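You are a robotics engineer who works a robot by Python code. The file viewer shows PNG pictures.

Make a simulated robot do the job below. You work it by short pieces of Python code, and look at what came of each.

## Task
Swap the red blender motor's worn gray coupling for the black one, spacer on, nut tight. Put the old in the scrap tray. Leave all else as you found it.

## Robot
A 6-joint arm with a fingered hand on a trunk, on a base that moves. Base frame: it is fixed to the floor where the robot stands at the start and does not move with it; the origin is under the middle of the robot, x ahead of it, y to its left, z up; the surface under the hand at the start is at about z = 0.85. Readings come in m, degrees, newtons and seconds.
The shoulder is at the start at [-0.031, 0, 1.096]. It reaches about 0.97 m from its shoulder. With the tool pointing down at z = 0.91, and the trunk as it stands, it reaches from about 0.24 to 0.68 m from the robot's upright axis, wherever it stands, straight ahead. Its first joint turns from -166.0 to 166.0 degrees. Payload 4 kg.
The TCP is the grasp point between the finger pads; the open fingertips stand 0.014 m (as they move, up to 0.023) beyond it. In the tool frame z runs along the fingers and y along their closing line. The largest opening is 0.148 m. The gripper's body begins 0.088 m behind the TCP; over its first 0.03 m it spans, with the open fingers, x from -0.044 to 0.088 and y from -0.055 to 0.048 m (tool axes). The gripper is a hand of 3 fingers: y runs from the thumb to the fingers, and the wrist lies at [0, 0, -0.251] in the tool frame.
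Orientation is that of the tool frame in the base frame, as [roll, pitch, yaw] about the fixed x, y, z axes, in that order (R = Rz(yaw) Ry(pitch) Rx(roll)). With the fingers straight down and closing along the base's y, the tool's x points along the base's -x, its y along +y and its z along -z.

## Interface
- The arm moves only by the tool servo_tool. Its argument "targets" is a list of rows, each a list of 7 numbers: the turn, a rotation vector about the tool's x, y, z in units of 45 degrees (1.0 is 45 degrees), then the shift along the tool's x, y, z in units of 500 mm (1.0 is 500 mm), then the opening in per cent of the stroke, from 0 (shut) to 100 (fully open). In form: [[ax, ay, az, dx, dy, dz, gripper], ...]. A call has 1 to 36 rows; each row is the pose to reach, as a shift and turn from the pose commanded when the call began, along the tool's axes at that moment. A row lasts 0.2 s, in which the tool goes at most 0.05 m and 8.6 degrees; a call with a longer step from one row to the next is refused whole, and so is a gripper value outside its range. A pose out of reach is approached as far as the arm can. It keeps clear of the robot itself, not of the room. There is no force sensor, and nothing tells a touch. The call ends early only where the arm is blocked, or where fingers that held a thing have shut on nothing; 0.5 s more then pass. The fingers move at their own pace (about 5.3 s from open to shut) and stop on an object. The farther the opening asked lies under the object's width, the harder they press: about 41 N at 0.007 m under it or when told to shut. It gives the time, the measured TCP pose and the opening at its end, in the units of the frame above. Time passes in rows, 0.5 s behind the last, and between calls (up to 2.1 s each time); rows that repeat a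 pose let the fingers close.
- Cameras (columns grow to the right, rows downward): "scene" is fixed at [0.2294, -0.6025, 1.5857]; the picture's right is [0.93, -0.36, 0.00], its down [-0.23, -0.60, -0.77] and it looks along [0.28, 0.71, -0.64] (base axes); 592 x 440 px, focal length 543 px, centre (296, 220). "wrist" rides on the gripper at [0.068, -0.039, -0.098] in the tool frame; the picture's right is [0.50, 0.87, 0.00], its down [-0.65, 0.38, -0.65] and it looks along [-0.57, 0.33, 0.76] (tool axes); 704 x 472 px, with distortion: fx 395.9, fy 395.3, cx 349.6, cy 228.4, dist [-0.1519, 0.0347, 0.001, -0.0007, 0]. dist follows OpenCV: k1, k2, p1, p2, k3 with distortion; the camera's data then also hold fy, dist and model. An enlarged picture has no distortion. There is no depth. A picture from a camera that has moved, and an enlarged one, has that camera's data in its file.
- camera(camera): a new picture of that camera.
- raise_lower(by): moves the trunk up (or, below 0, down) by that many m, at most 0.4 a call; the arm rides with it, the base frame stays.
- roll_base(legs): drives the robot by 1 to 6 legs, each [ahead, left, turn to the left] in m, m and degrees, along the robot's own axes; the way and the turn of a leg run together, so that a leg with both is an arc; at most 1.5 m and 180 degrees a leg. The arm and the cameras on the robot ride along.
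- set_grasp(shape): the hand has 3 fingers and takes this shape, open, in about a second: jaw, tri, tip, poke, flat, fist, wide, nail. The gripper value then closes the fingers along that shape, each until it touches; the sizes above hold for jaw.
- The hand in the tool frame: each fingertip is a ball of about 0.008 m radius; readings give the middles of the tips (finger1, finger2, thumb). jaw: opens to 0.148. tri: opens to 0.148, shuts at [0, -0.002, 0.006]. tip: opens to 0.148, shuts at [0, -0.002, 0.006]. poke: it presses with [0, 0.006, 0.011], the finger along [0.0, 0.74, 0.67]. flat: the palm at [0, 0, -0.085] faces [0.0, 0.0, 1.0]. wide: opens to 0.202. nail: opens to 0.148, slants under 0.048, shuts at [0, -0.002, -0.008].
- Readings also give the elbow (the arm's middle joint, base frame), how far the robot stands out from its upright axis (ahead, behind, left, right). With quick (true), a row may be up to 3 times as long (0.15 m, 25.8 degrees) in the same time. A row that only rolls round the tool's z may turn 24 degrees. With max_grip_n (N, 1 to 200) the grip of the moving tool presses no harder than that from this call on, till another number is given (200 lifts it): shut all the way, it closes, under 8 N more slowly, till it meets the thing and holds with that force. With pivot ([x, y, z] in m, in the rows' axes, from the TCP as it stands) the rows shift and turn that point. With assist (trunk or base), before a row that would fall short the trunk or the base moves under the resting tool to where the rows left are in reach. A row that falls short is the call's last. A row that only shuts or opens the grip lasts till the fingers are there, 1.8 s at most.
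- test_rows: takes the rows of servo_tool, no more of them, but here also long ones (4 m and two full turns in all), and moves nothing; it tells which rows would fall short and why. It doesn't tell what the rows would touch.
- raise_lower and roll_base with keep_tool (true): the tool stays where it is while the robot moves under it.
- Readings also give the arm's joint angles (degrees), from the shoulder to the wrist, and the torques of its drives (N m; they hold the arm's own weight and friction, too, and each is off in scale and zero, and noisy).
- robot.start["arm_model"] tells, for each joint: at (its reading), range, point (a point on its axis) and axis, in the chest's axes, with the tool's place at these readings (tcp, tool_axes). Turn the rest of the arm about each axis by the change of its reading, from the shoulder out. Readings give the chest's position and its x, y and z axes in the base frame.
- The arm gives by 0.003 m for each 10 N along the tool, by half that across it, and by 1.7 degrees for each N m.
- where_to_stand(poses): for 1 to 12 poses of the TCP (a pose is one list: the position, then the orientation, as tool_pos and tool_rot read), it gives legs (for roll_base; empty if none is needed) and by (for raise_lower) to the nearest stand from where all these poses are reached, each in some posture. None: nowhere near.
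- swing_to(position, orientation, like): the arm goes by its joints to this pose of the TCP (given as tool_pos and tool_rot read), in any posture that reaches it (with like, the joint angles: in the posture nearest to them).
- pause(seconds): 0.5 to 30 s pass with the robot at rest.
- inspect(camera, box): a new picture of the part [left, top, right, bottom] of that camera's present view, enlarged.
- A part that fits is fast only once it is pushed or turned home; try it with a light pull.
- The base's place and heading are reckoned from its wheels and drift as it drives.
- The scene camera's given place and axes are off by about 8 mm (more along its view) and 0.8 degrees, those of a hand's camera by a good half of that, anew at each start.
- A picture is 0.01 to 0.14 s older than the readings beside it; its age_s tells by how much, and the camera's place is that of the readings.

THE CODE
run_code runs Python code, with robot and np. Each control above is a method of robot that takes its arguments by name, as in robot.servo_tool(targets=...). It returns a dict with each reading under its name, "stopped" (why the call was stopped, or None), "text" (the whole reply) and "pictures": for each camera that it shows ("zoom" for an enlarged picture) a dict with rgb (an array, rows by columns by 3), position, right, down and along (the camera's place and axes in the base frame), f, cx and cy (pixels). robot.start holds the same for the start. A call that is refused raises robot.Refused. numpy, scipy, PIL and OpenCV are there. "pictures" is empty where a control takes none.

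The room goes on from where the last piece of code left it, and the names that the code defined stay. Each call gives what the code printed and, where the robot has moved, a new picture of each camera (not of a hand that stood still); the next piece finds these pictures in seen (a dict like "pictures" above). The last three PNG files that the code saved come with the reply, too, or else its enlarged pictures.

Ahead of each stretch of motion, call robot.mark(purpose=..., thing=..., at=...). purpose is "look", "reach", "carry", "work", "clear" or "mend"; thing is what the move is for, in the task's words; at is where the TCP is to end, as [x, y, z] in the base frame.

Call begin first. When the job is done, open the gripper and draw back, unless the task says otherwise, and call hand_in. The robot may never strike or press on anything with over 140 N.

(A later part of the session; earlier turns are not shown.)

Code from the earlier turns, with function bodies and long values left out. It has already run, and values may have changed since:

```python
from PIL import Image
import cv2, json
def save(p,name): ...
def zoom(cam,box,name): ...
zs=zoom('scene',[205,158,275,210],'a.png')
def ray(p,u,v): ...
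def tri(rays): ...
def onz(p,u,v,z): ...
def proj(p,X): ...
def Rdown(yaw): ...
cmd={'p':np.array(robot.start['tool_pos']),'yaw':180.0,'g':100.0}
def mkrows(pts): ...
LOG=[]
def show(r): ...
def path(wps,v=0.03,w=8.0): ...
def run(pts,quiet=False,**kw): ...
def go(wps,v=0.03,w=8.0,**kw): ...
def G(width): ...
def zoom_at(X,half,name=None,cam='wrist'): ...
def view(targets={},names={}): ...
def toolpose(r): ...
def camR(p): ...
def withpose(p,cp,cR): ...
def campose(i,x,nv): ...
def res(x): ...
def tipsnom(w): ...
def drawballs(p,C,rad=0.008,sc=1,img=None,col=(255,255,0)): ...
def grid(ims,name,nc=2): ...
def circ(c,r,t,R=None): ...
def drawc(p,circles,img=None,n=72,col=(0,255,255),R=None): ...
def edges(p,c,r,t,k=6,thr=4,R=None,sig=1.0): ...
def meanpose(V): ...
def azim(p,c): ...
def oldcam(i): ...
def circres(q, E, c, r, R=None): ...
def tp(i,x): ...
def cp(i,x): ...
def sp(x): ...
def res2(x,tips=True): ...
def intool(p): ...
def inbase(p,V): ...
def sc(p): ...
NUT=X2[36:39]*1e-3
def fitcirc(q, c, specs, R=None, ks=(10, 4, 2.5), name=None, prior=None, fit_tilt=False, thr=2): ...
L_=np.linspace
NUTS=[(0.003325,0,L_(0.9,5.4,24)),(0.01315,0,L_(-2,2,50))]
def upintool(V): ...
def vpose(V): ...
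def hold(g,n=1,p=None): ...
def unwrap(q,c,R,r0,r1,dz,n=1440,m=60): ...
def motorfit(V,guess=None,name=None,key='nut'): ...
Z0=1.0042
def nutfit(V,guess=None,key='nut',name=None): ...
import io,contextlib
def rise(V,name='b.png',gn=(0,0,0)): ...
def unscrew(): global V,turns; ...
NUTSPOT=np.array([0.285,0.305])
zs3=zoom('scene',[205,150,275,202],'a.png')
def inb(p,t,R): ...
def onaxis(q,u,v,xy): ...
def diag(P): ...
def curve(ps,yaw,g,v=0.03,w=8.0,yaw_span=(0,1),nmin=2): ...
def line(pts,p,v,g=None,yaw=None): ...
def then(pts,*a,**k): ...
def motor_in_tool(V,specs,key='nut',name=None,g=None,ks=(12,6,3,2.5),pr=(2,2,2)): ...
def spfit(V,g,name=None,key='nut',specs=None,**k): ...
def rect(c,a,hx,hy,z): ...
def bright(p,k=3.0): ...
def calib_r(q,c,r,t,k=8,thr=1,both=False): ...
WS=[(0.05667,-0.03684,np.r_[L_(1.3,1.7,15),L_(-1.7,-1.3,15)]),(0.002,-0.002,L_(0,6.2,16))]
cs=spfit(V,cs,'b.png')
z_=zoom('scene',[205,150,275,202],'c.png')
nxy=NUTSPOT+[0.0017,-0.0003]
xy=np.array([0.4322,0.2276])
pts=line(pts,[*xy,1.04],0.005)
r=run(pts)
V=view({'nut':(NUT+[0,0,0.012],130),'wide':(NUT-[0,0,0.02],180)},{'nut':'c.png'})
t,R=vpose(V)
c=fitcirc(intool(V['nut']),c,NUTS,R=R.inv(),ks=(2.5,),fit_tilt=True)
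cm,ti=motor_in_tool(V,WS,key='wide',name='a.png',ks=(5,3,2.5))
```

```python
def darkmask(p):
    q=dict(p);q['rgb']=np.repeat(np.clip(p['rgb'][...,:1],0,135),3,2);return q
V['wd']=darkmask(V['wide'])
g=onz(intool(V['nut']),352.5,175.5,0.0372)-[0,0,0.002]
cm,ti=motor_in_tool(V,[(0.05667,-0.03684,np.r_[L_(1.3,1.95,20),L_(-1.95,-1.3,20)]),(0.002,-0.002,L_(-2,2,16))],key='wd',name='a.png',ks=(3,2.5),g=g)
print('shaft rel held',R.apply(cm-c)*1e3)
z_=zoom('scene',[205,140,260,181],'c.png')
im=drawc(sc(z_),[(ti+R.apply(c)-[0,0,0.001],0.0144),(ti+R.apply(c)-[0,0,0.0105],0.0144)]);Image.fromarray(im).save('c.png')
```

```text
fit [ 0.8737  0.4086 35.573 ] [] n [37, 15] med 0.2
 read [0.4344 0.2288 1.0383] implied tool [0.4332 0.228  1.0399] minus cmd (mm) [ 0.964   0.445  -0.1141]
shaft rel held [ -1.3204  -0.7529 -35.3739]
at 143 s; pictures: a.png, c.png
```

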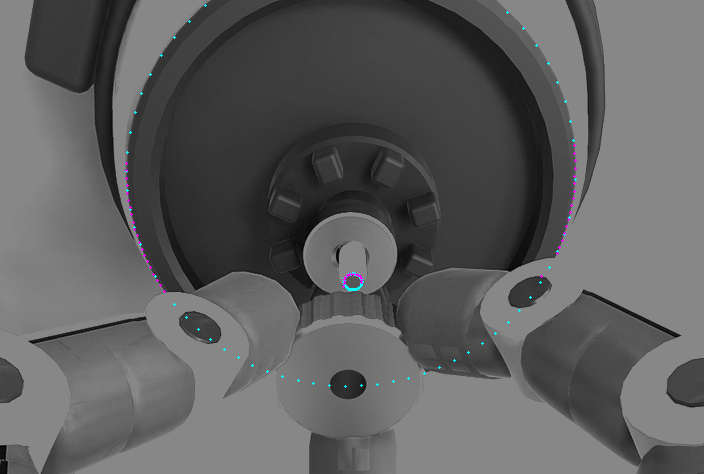

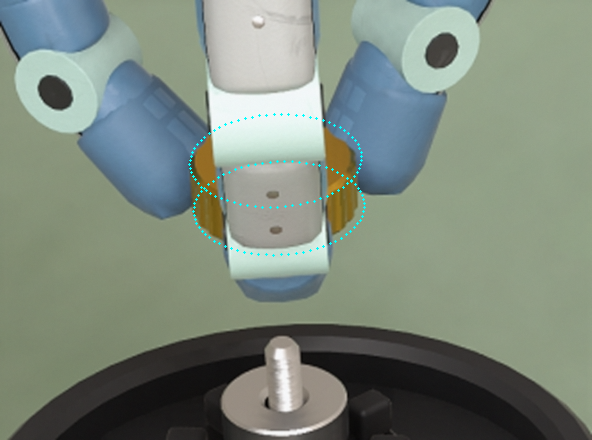

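```python
xy=xy+np.array([-0.0009,-0.0007])
pts=line([],[*xy,1.024],0.005);pts=line(pts,[*xy,1.0195],0.002)
r=run(pts)
def measure(gm,gn,name=True):
    global V
    V=view({'nut':(cmd['p']-[0,0,0.003],130),'wide':(NUT-[0,0,0.02],200)});V['wd']=darkmask(V['wide']);t,R=vpose(V)
    cm,ti=motor_in_tool(V,[(0.05667,-0.03684,np.r_[L_(1.25,1.6,15),L_(-1.6,-1.25,15),L_(2.45,2.7,14),L_(-2.7,-2.45,14)])],key='wd',name='a.png',ks=(8,4,2.5),g=np.array(gm))
    cn=nutfit(V,gn,name='b.png')
    print('shaft rel held',R.apply(cm-cn)*1e3);return cm,cn,ti,R
cm,c,ti,R=measure([0,-0.0005,0.015],c)
z_=zoom('scene',[205,146,260,187],'c.png')
im=drawc(sc(z_),[(ti+R.apply(c)-[0,0,0.001],0.0144),(ti+R.apply(c)-[0,0,0.0105],0.0144)],n=36);Image.fromarray(cv2.resize(im[100:400,130:430],None,fx=3,fy=3)).save('c.png')
```

```text
stopped: None | t 144.5 pos [0.4312, 0.2285, 1.0193] rot [-179.9, 0.1, -74.1] w 0.0255
  tips [[0.0164, 0.009, 0.0051], [-0.0158, 0.0085, 0.0048], [0.0, -0.0202, 0.0048]]
  q [-27.8, 18.0, 0.0, 94.9, -4.7, 59.1, -166.0] tau [-0.76, -16.4, -0.46, -6.94, 0.0, -0.11, -0.09]
  cmd [0.4313 0.2269 1.0195] 286.0 13.513513513513514 err mm [-0.1  1.6 -0.2] chest [-0.0599, -0.0006, 1.0995]
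fit [ 0.588  -2.1774 16.4285] [] n [55] med 0.02
 read [0.4309 0.2275 1.0187] implied tool [0.4307 0.2271 1.0207] minus cmd (mm) [-0.6258  0.1988  1.2347]
fit [ 0.2053 -1.1092  0.1577] [] n [24] med 0.0
fit [-0.1629 -0.8906  0.6614] [] n [24, 36] med 0.05
  tool [0.4309 0.2275 1.0187] nut base [ 431.7205  227.9283 1018.09  ]
shaft rel held [  1.4796  -0.3463 -15.7642]
at 145 s; pictures: scene, wrist, a.png, b.png, c.png
```

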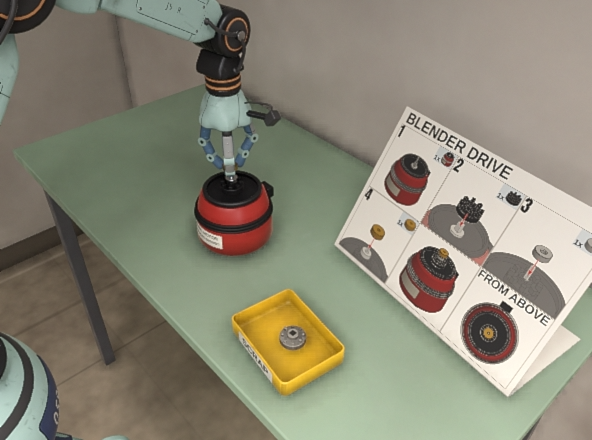

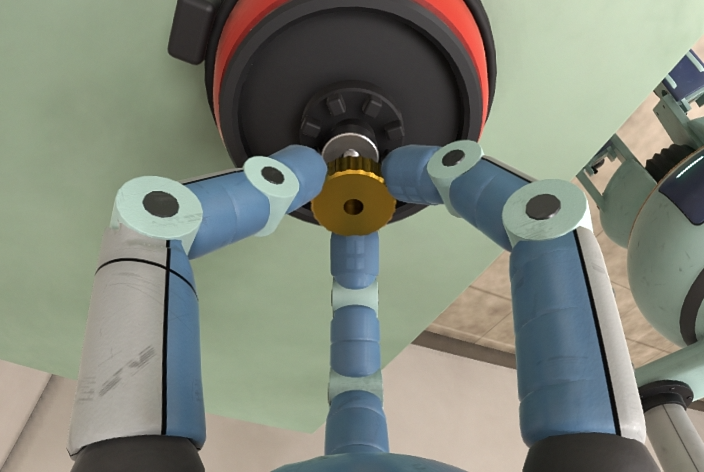

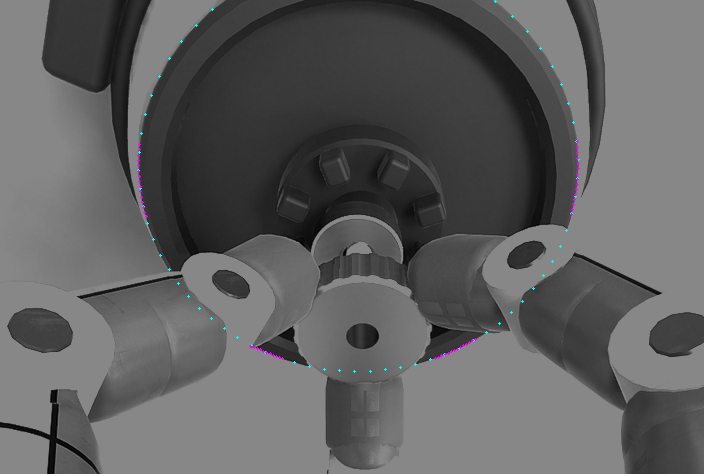

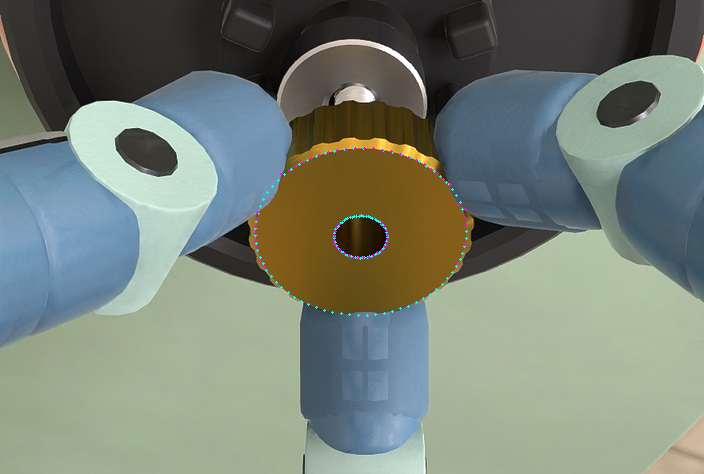

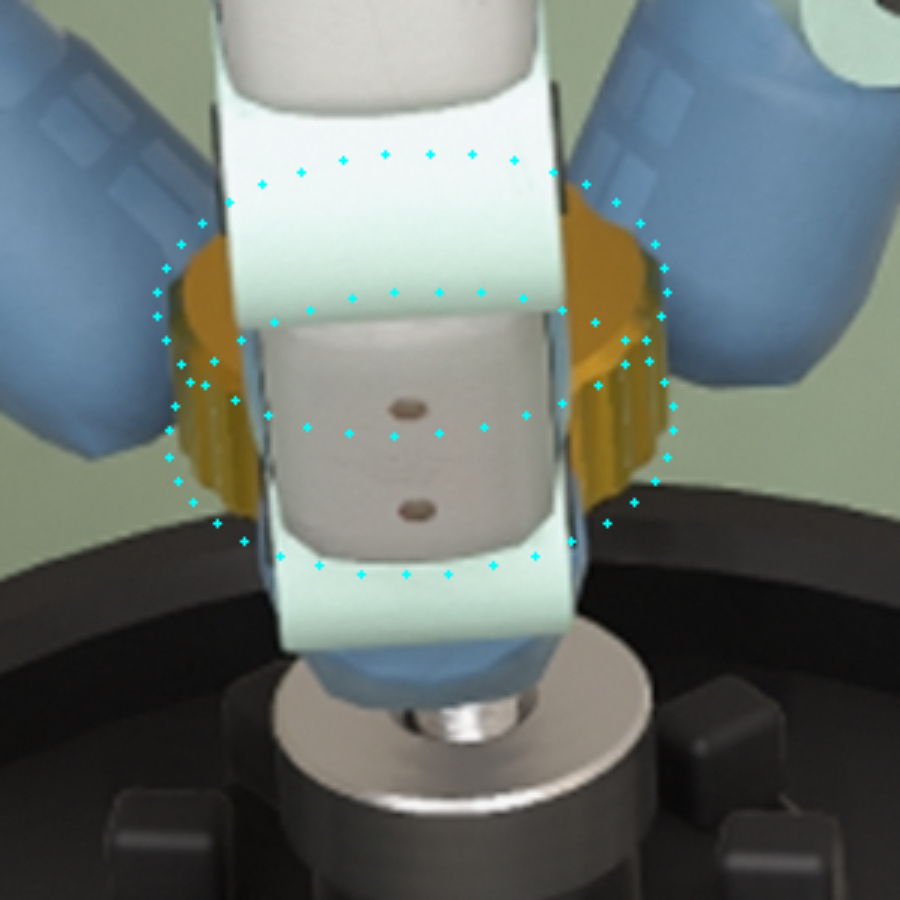

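```python
xy=xy+np.array([0.0009,-0.0002])
pts=line([],[*xy,1.018],0.002);pts=line(pts,[*xy,1.0115],0.0013)
r=run(pts)
cm,c,ti,R=measure([0,-0.001,0.0075],c)
h=-R.apply(cm-c)[2]*1e3
if h<9:
    r=run(line([],[*xy,1.0072],0.0015))
    cm,c,ti,R=measure([0,-0.001,0.004],c)
z_=zoom('scene',[205,146,260,187],'c.png')
```

```text
stopped: None | t 146.1 pos [0.4331, 0.2255, 1.0119] rot [-180.0, 0.2, -74.1] w 0.0255
  tips [[0.0164, 0.009, 0.0051], [-0.0158, 0.0085, 0.0048], [0.0, -0.0202, 0.0048]]
  q [-27.5, 18.8, 0.0, 95.1, -4.7, 58.1, -166.3] tau [0.36, -15.91, -0.62, -7.61, -0.35, -0.31, -0.05]
  cmd [0.4322 0.2267 1.0115] 286.0 13.513513513513514 err mm [ 0.9 -1.2  0.4] chest [-0.0602, -0.0005, 1.0995]
fit [-0.9483 -0.2532  7.8148] [] n [58] med 0.03
 read [0.4346 0.2275 1.0102] implied tool [0.433  0.2262 1.0121] minus cmd (mm) [ 0.7914 -0.5471  0.6237]
fit [-0.2205 -0.6986  0.4423] [] n [24] med 0.04
fit [-0.0623 -0.7968  0.2348] [] n [24, 38] med 0.2
  tool [0.4346 0.2275 1.0102] nut base [ 435.3864  227.7557 1009.9552]
shaft rel held [-0.7731  0.7216 -7.5775]
stopped: None | t 146.8 pos [0.4328, 0.2265, 1.0083] rot [-179.9, 0.2, -74.0] w 0.0254
  tips [[0.0164, 0.009, 0.0051], [-0.0158, 0.0085, 0.0048], [0.0, -0.0202, 0.0048]]
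  q [-27.5, 18.9, 0.0, 95.7, -4.7, 57.3, -166.2] tau [0.25, -14.54, -0.68, -5.12, -0.5, -0.1, 0.0]
  cmd [0.4322 0.2267 1.0072] 286.0 13.513513513513514 err mm [ 0.6 -0.2  1.1] chest [-0.0602, -0.0004, 1.0995]
fit [-0.8532 -0.7054  4.1373] [] n [58] med 0.15
 read [0.4333 0.2265 1.0064] implied tool [0.4325 0.2261 1.0084] minus cmd (mm) [ 0.3165 -0.5794  1.2431]
fit [-0.2974 -0.898  -0.6037] [] n [24] med 0.03
fit [-0.6195 -0.7024 -0.137 ] [] n [24, 37] med 0.08
  tool [0.4333 0.2265 1.0064] nut base [ 433.8252  227.318  1006.5115]
shaft rel held [-0.0543  0.246  -4.2732]
at 147 s; pictures: scene, wrist, a.png, b.png, c.png
```

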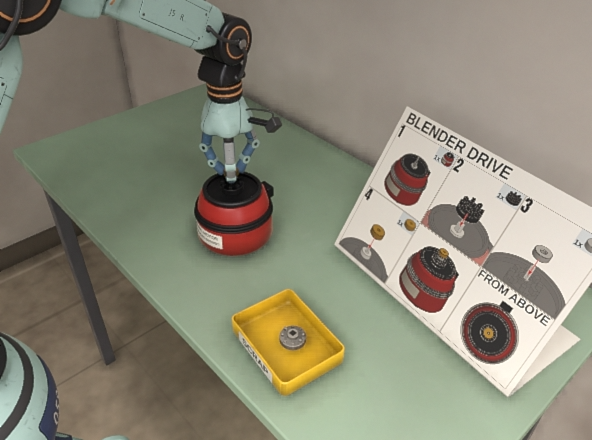

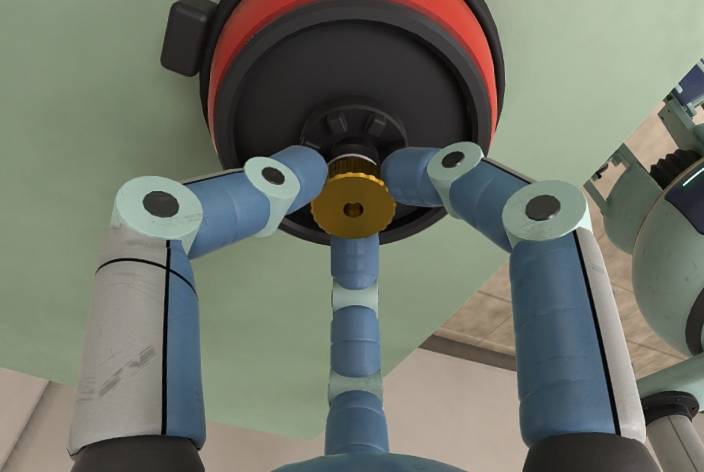

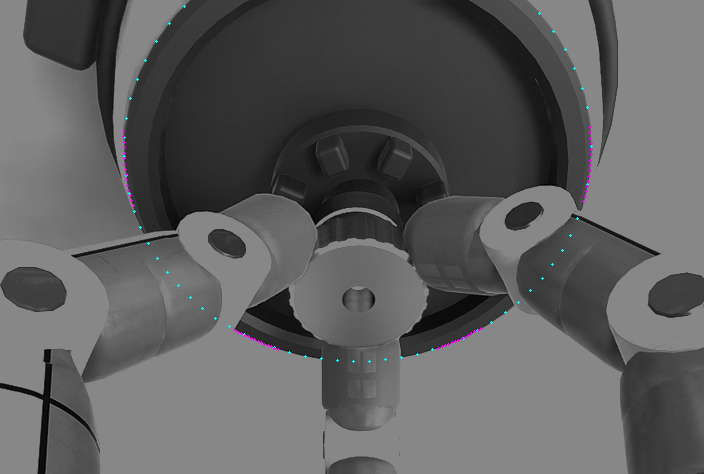

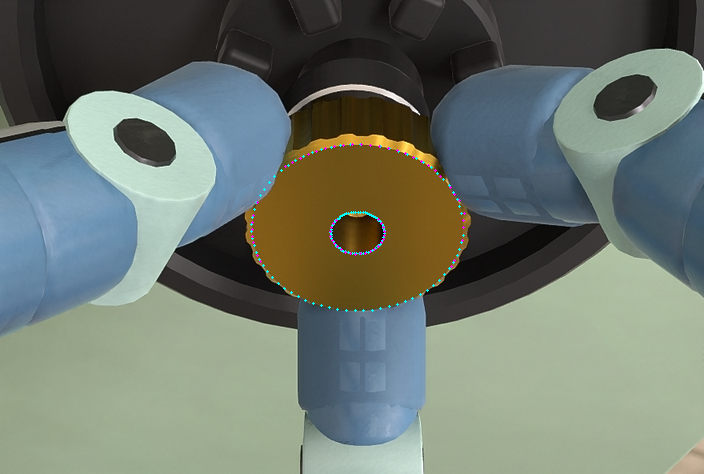

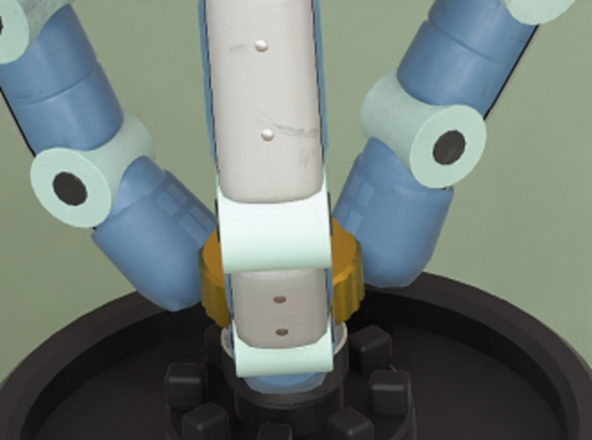

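```python
AX=np.array([0.4324,0.2276])
robot.mark(purpose='work',thing='nut',at=[*AX,1.006])
n=16;p0=cmd['p'].copy()
pts=[(np.array([*(p0[:2]+(AX-p0[:2])*min(1,i/4)),p0[2]-0.0012*i/n]),286-332*i/n,cmd['g']) for i in range(1,n+1)]
r=run(pts)
cm,c,ti,R=measure([0,0,0.003],c)
z_=zoom('scene',[205,158,275,210],'c.png');grid([zs['rgb'],z_['rgb']],'c.png')
```

```text
stopped: None | t 150.4 pos [0.4324, 0.2278, 1.0061] rot [-179.9, -0.1, -46.2] w 0.0254
  tips [[0.0162, 0.0096, 0.0054], [-0.0153, 0.0097, 0.0054], [-0.0002, -0.0191, 0.0044]]
  q [-27.6, 19.2, 0.0, 95.4, -4.9, 57.5, 166.2] tau [-1.63, -14.78, -0.47, -6.74, 0.27, -0.49, -0.02]
  cmd [0.4324 0.2276 1.006 ] -46.0 13.513513513513514 err mm [0.  0.2 0.1] chest [-0.0603, -0.0009, 1.0995]
fit [ 0.0468 -0.5505  3.2187] [] n [58] med 0.03
 read [0.4337 0.228  1.0071] implied tool [0.4325 0.2268 1.0075] minus cmd (mm) [ 0.1247 -0.7924  1.5286]
fit [ 0.0268 -0.4433 -0.1896] [] n [24] med 0.18
fit [-0.02  -0.41  -0.129] [] n [24, 38] med 0.04
  tool [0.4337 0.228  1.0071] nut base [ 434.0118  228.2563 1007.2542]
shaft rel held [ 0.1601  0.0494 -3.3472]
at 150 s; pictures: scene, wrist, a.png, b.png, c.png
```

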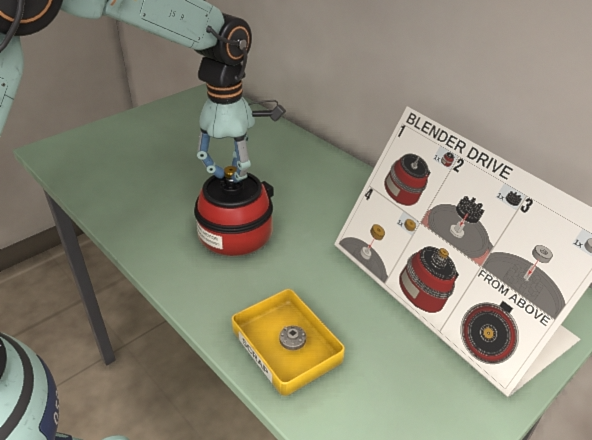

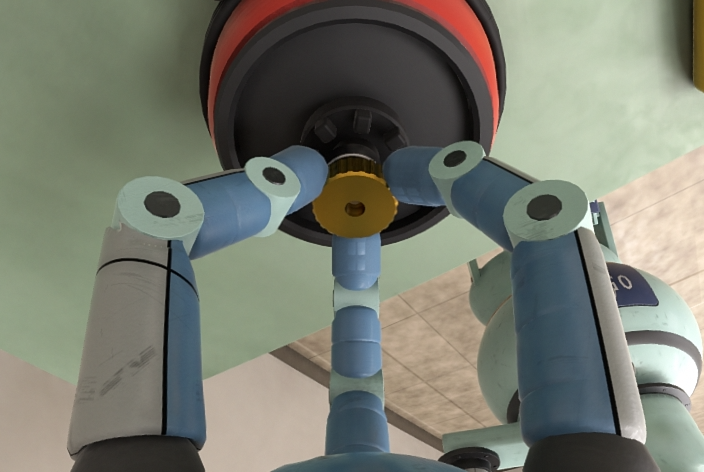

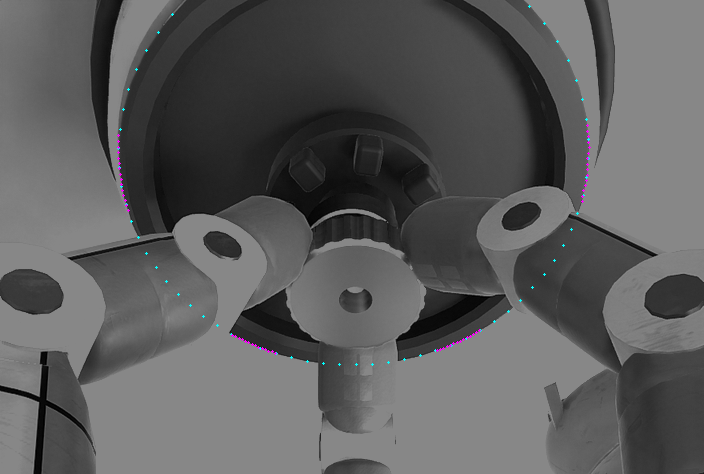

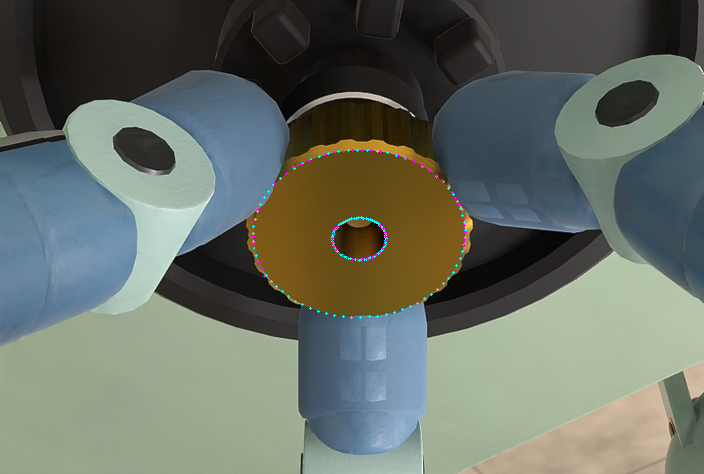

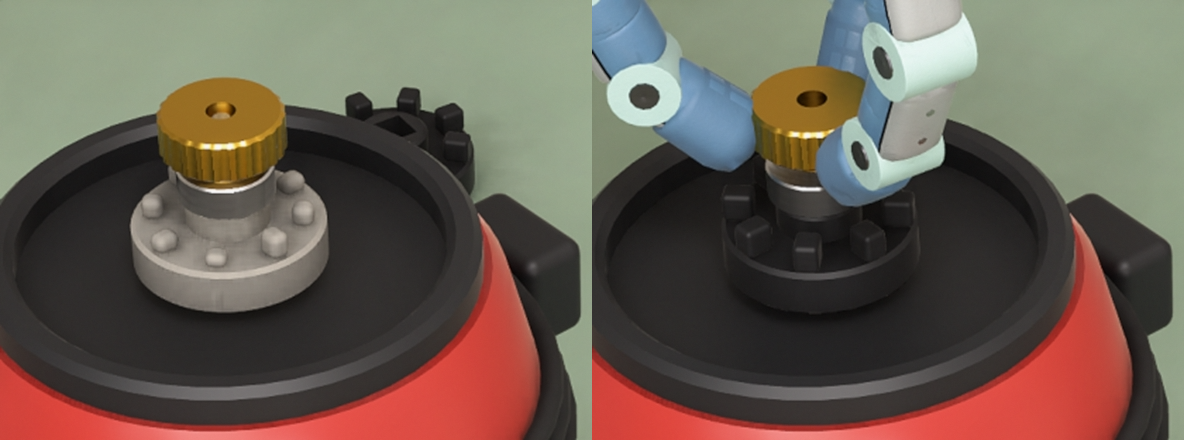

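```python
def scene_rise(z_):
    out=[]
    for p in (zs,z_):
        q=sc(p);g=np.array([*NUT[:2],NUT[2]+(0 if p is zs else h*1e-3)])
        with contextlib.redirect_stdout(io.StringIO()):
            cc=fitcirc(q,g,[(0.003325,0,L_(-2,2,24))],ks=(4,2.5),prior=(g,[0.01,0.01,5]))
        out.append(cc[2])
    return (out[1]-out[0])*1e3
h=3.2;print(scene_rise(z_));h=scene_rise(z_)
def screw(deg=332):
    global h,cm,c,ti,R,z_
    z=Z0+h*1e-3-0.0006
    robot.mark(purpose='work',thing='nut',at=[*AX,z-deg/360e3])
    pts=hold(G(0.040),1)+path([([*AX,z],286,G(0.040))],w=23.8)
    pts+=[(np.array([*AX,z]),286,G(0.02))]*2
    n=int(np.ceil(deg/23.8))
    pts+=[(np.array([*AX,z-(deg/360e3+0.0005)*i/n]),286-deg*i/n,G(0.02)) for i in range(1,n+1)]
    r=run(pts,quiet=True,max_grip_n=12);h0=h;h=h-deg/360
    with contextlib.redirect_stdout(io.StringIO()): cm,c,ti,R=measure([0,0,h*1e-3],[0,0,0])
    z_=zoom('scene',[205,158,275,210],'c.png');grid([zs['rgb'],z_['rgb']],'c.png')
    hw=-R.apply(cm-c)[2]*1e3;hs=scene_rise(z_)
    print('expected %.2f wrist %.2f scene %.2f'%(h,hw,hs),c*1e3,r['joint torques'],r['tool_rot'])
    return r['stopped'] or abs(hs-h)>0.3
for k in range(3):
    if h<1.0 or screw(): break
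```

```text
3.1024099179803866
expected 2.18 wrist 2.33 scene 2.15 [ 0.08   -0.5821 -1.4119] [-0.78, -17.53, -0.49, -8.87, 0.04, -0.43, 0.03] [180.0, -0.1, -46.1]
expected 1.26 wrist -1.03 scene 1.27 [-0.1819 -1.2212  0.5151] [-1.01, -16.67, -0.5, -6.47, -0.09, -0.09, -0.07] [-180.0, 0.1, -46.1]
expected 0.34 wrist -1.20 scene 0.34 [ 1.388  -0.3819  0.0653] [-1.2, -16.43, -0.35, -7.03, -0.09, -0.21, -0.06] [179.8, 0.1, -46.4]
at 176 s; pictures: scene, wrist, a.png, b.png, c.png
```

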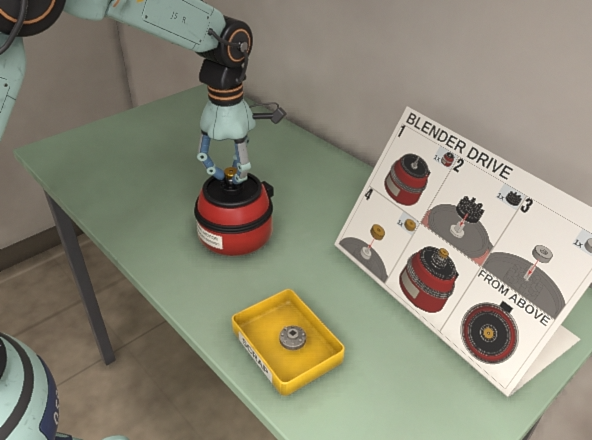

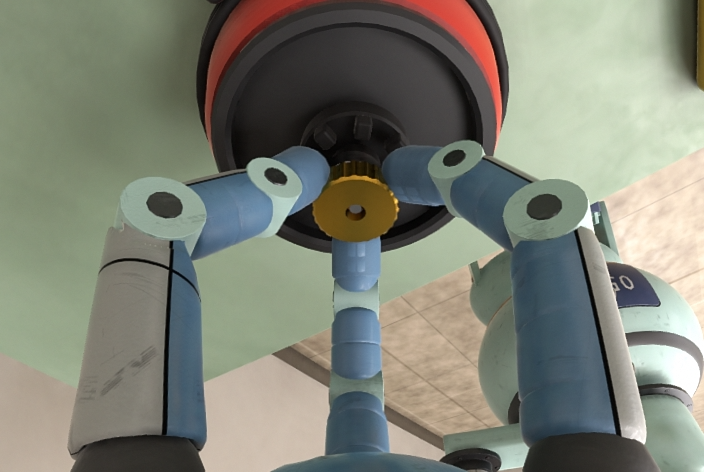

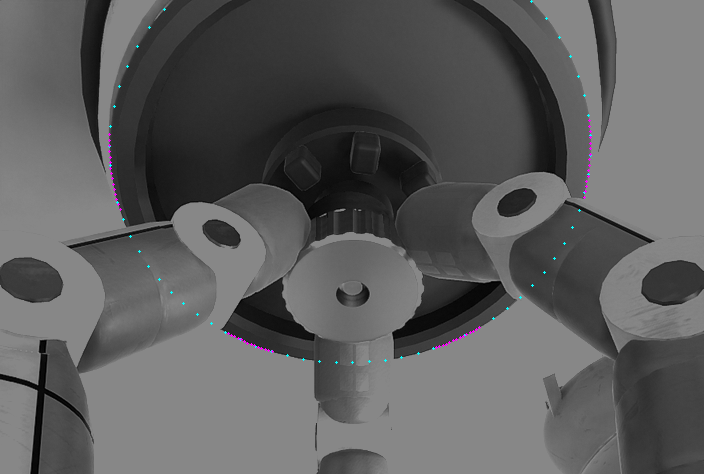

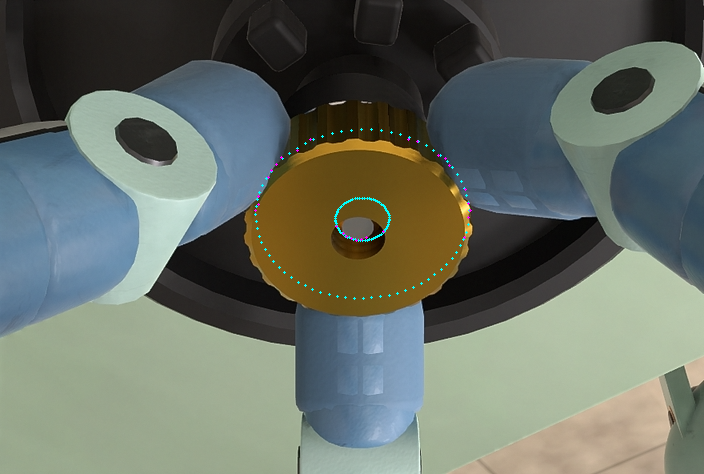

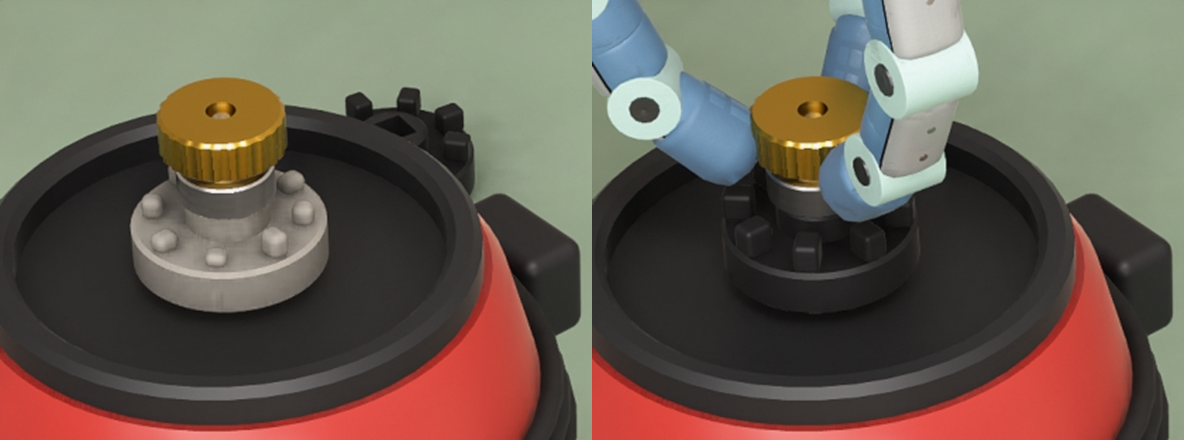

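```python
z=1.0038
robot.mark(purpose='work',thing='nut',at=[*AX,1.0025])
pts=hold(G(0.040),1)+path([([*AX,z],135,G(0.040))],w=23.8)
pts+=[(np.array([*AX,z]),135,G(0.018))]*2
ys=list(np.linspace(135,25,7)[1:])+[15,8,2]
pts+=[(np.array([*AX,z-0.0013*min(1,(i+1)/4)]),y,G(0.018)) for i,y in enumerate(ys)]
r=run(pts,max_grip_n=40)
h=0.0
cm,c,ti,R=measure([0,0,-0.001],[0,0,-0.001])
z_=zoom('scene',[205,158,275,210],'c.png');grid([zs['rgb'],z_['rgb']],'c.png');print(scene_rise(z_))
VT=[V]
```

```text
stopped: None | t 181.6 pos [0.4335, 0.227, 1.0024] rot [179.9, 0.3, 2.2] w 0.03
  tips [[0.0158, 0.009, 0.003], [-0.0164, 0.0089, 0.0039], [-0.0001, -0.0167, 0.0035]]
  q [-27.6, 19.7, 0.0, 95.4, -4.9, 57.3, 117.9] tau [-1.25, -16.36, -0.52, -6.7, 0.09, -0.06, 0.0]
  cmd [0.4324 0.2276 1.0025] 2 12.162162162162161 err mm [ 1.1 -0.6 -0.1] chest [-0.06, -0.0006, 1.0995]
fit [-0.5535  0.2926 -1.353 ] [] n [58] med 0.22
 read [0.4336 0.2281 1.0026] implied tool [0.4335 0.2275 1.003 ] minus cmd (mm) [ 1.1052 -0.1328  0.4568]
fit [-0.6874  0.5064 -1.1017] [] n [24] med 0.04
fit [-0.3894  0.332  -1.5201] [] n [24, 35] med 0.04
  tool [0.4336 0.2281 1.0026] nut base [ 433.2418  227.7601 1004.1335]
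shaft rel held [-0.166   0.0329 -0.1667]
-0.03226739170258952
at 182 s; pictures: scene, wrist, a.png, b.png, c.png
```

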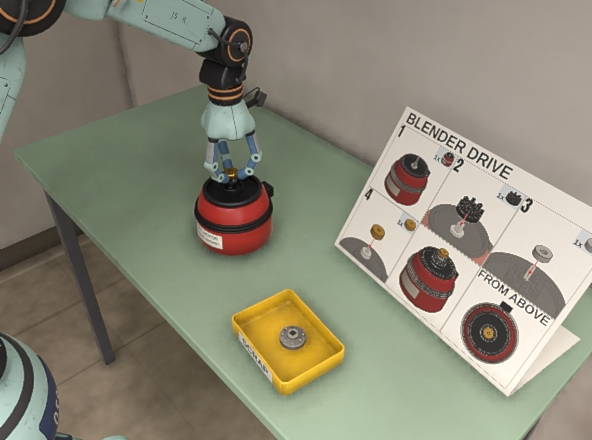

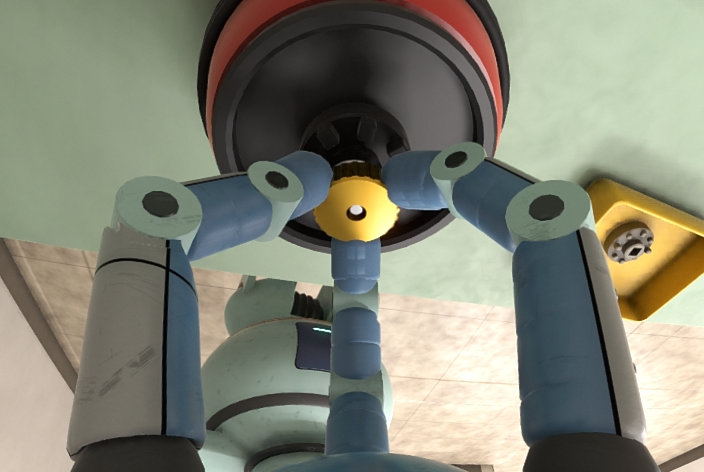

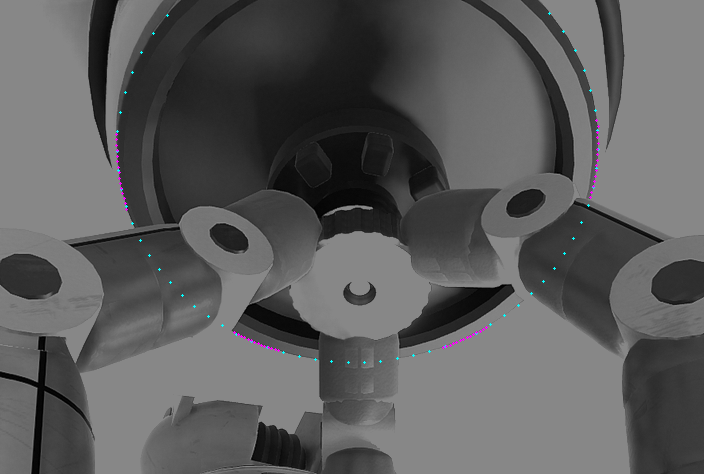

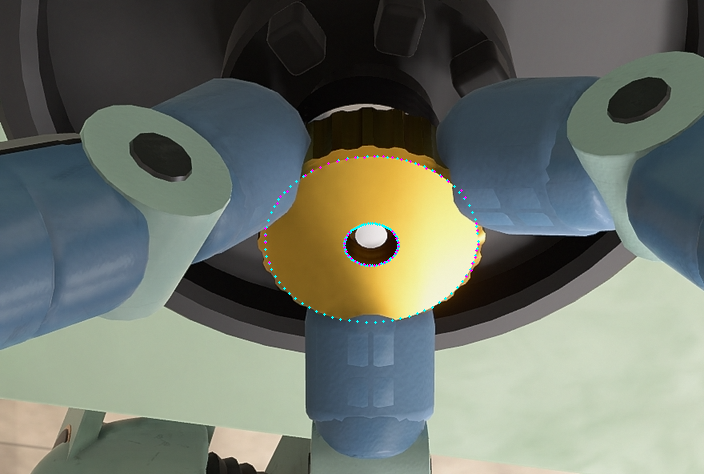

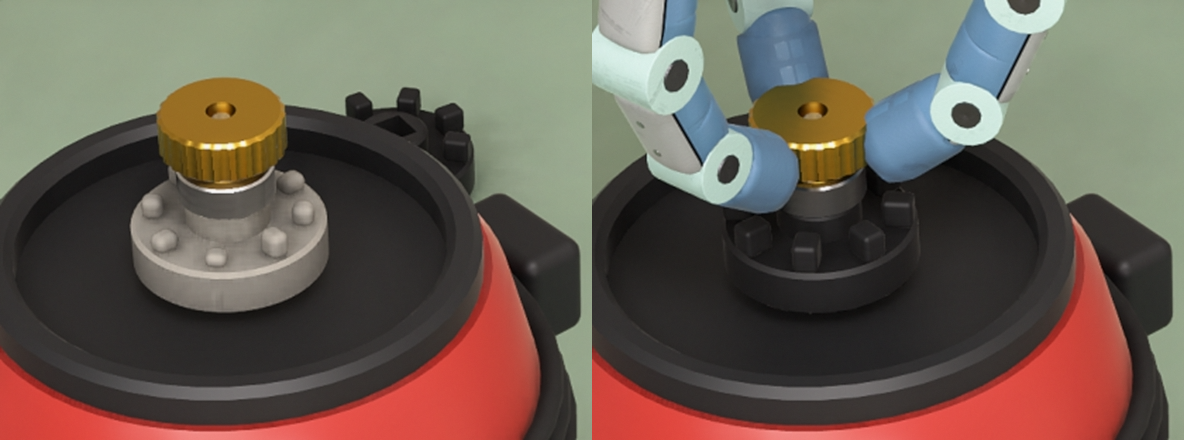

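```python
def strip(V,c):
    t,R=vpose(V);return unwrap(intool(V['nut']),c,R.inv(),0.012,0.0165,-0.001,m=90)
ST=[strip(V,c)];SZ=[z_['rgb']]
def tighten(d):
    global cm,c,ti,R,z_
    r=go([(cmd['p'],cmd['yaw']-d,cmd['g'])],w=4)
    with contextlib.redirect_stdout(io.StringIO()): cm,c,ti,R=measure(cm,c)
    z_=zoom('scene',[205,158,275,210],'c.png');grid([zs['rgb'],z_['rgb']],'c.png');print('rise',scene_rise(z_),-R.apply(cm-c)[2]*1e3)
    ST.append(strip(V,c));SZ.append(z_['rgb']);grid(ST,'a.png',1)
tighten(12)
```

```text
stopped: None | t 182.5 pos [0.4333, 0.227, 1.0023] rot [180.0, 0.1, -9.8] w 0.03
  tips [[0.0158, 0.009, 0.003], [-0.0154, 0.0098, 0.0027], [-0.0001, -0.0167, 0.0035]]
  q [-27.7, 19.6, 0.0, 95.5, -5.0, 57.2, 130.0] tau [-1.93, -16.34, -0.35, -5.4, 0.41, 0.32, 0.07]
  cmd [0.4324 0.2276 1.0025] -10.0 12.162162162162161 err mm [ 0.9 -0.6 -0.2] chest [-0.0596, -0.0008, 1.0995]
rise -0.07663313374428604 0.18851713827487537
at 183 s; pictures: scene, wrist, b.png, c.png, a.png
```

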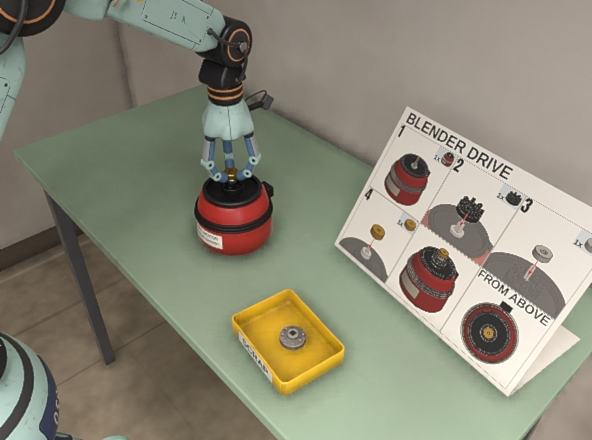

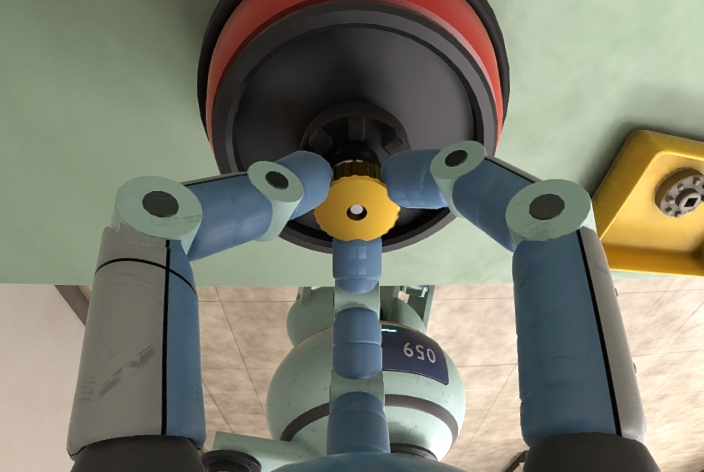

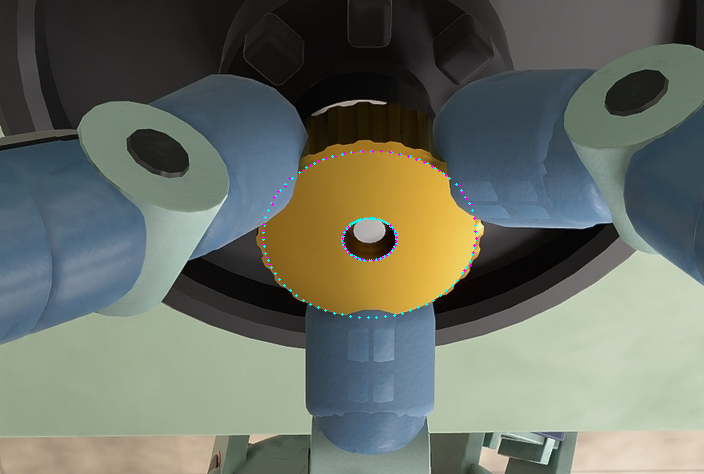

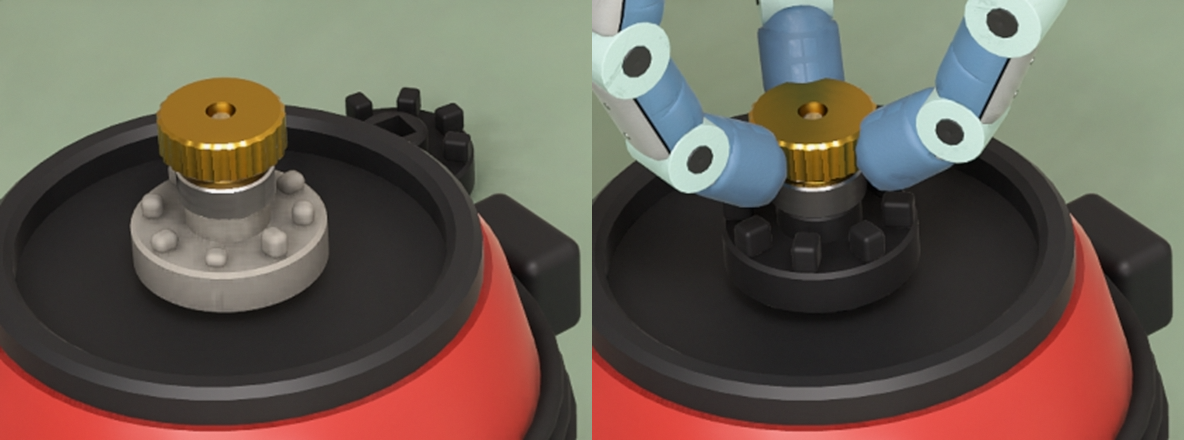

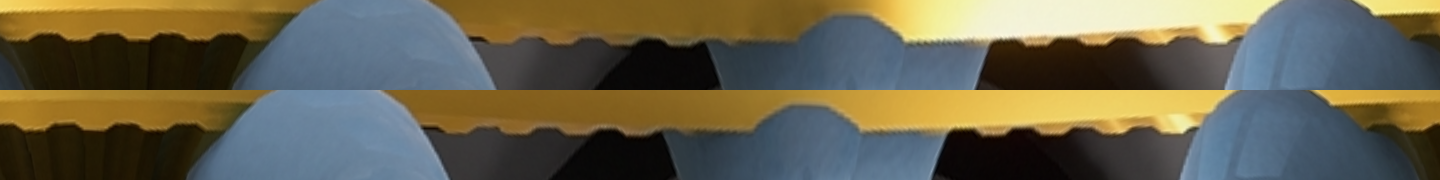

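```python
tighten(20)
```

```text
stopped: None | t 183.9 pos [0.4332, 0.227, 1.0022] rot [179.8, -0.1, -30.0] w 0.03
  tips [[0.0164, 0.0093, 0.0029], [-0.0154, 0.0098, 0.0027], [-0.0001, -0.0167, 0.0035]]
  q [-27.8, 19.5, 0.0, 95.6, -5.2, 57.0, 150.2] tau [-2.06, -16.17, -0.34, -5.34, 0.42, 0.37, 0.1]
  cmd [0.4324 0.2276 1.0025] -30.0 12.162162162162161 err mm [ 0.8 -0.6 -0.3] chest [-0.0596, -0.0007, 1.0995]
rise -0.1258288416099429 0.15995395250232877
at 184 s; pictures: scene, wrist, b.png, c.png, a.png
```

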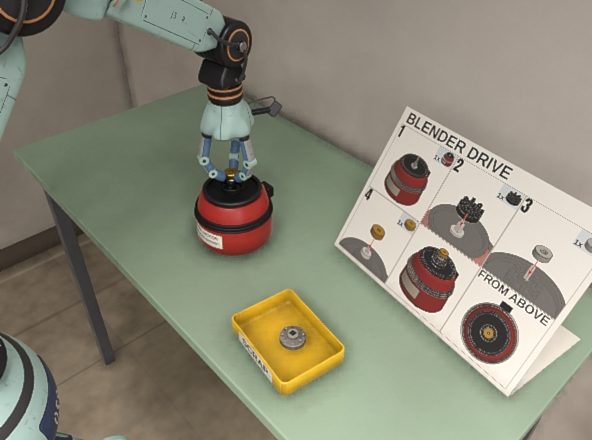

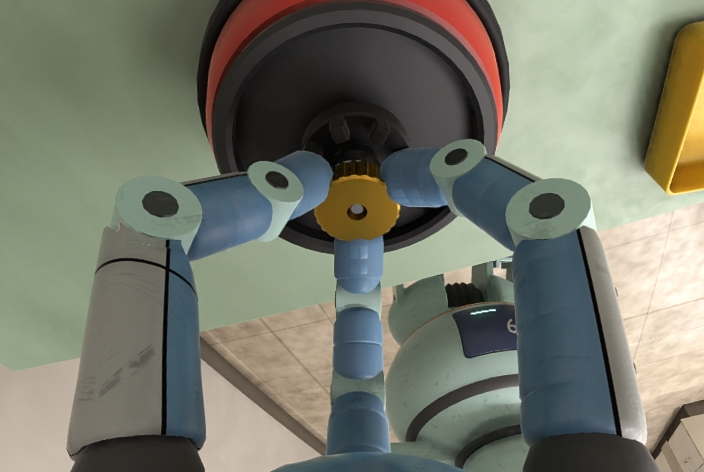

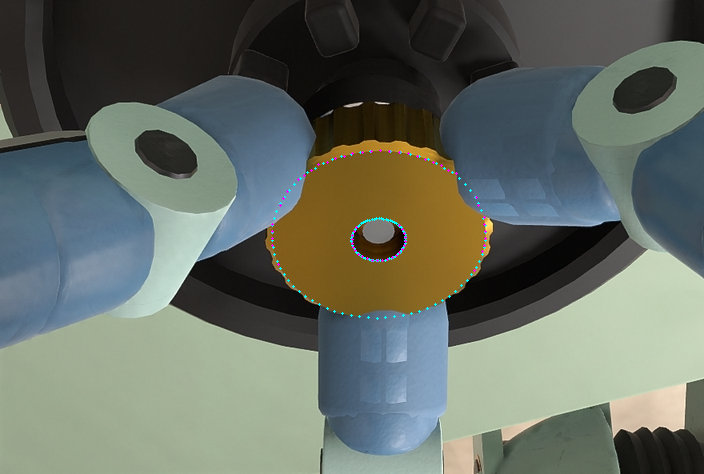

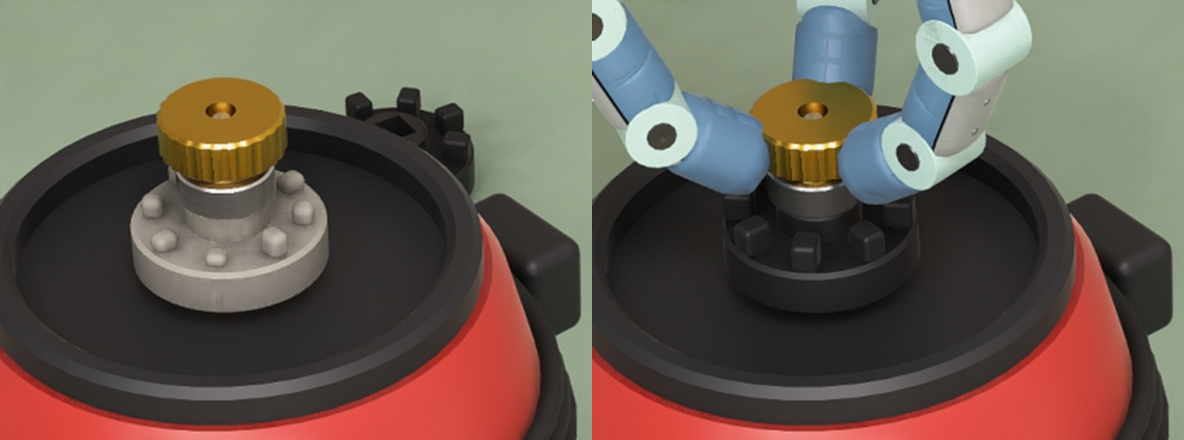

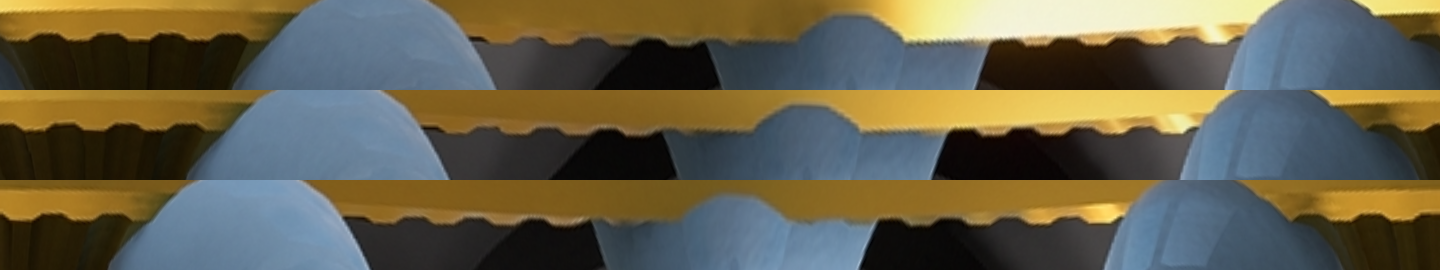

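```python
tighten(17)
```

```text
stopped: None | t 185.2 pos [0.4335, 0.2269, 1.0022] rot [179.9, -0.1, -46.8] w 0.03
  tips [[0.0164, 0.0093, 0.0029], [-0.0154, 0.0098, 0.0027], [-0.0001, -0.0167, 0.0035]]
  q [-27.7, 19.7, 0.0, 95.4, -5.1, 57.2, 167.1] tau [-0.75, -16.02, -0.5, -6.69, 0.01, 0.09, 0.13]
  cmd [0.4324 0.2276 1.0025] -47.0 12.162162162162161 err mm [ 1.1 -0.7 -0.3] chest [-0.0599, -0.0006, 1.0995]
rise -0.16430161368119478 0.017069565846799483
at 185 s; pictures: scene, wrist, b.png, c.png, a.png
```

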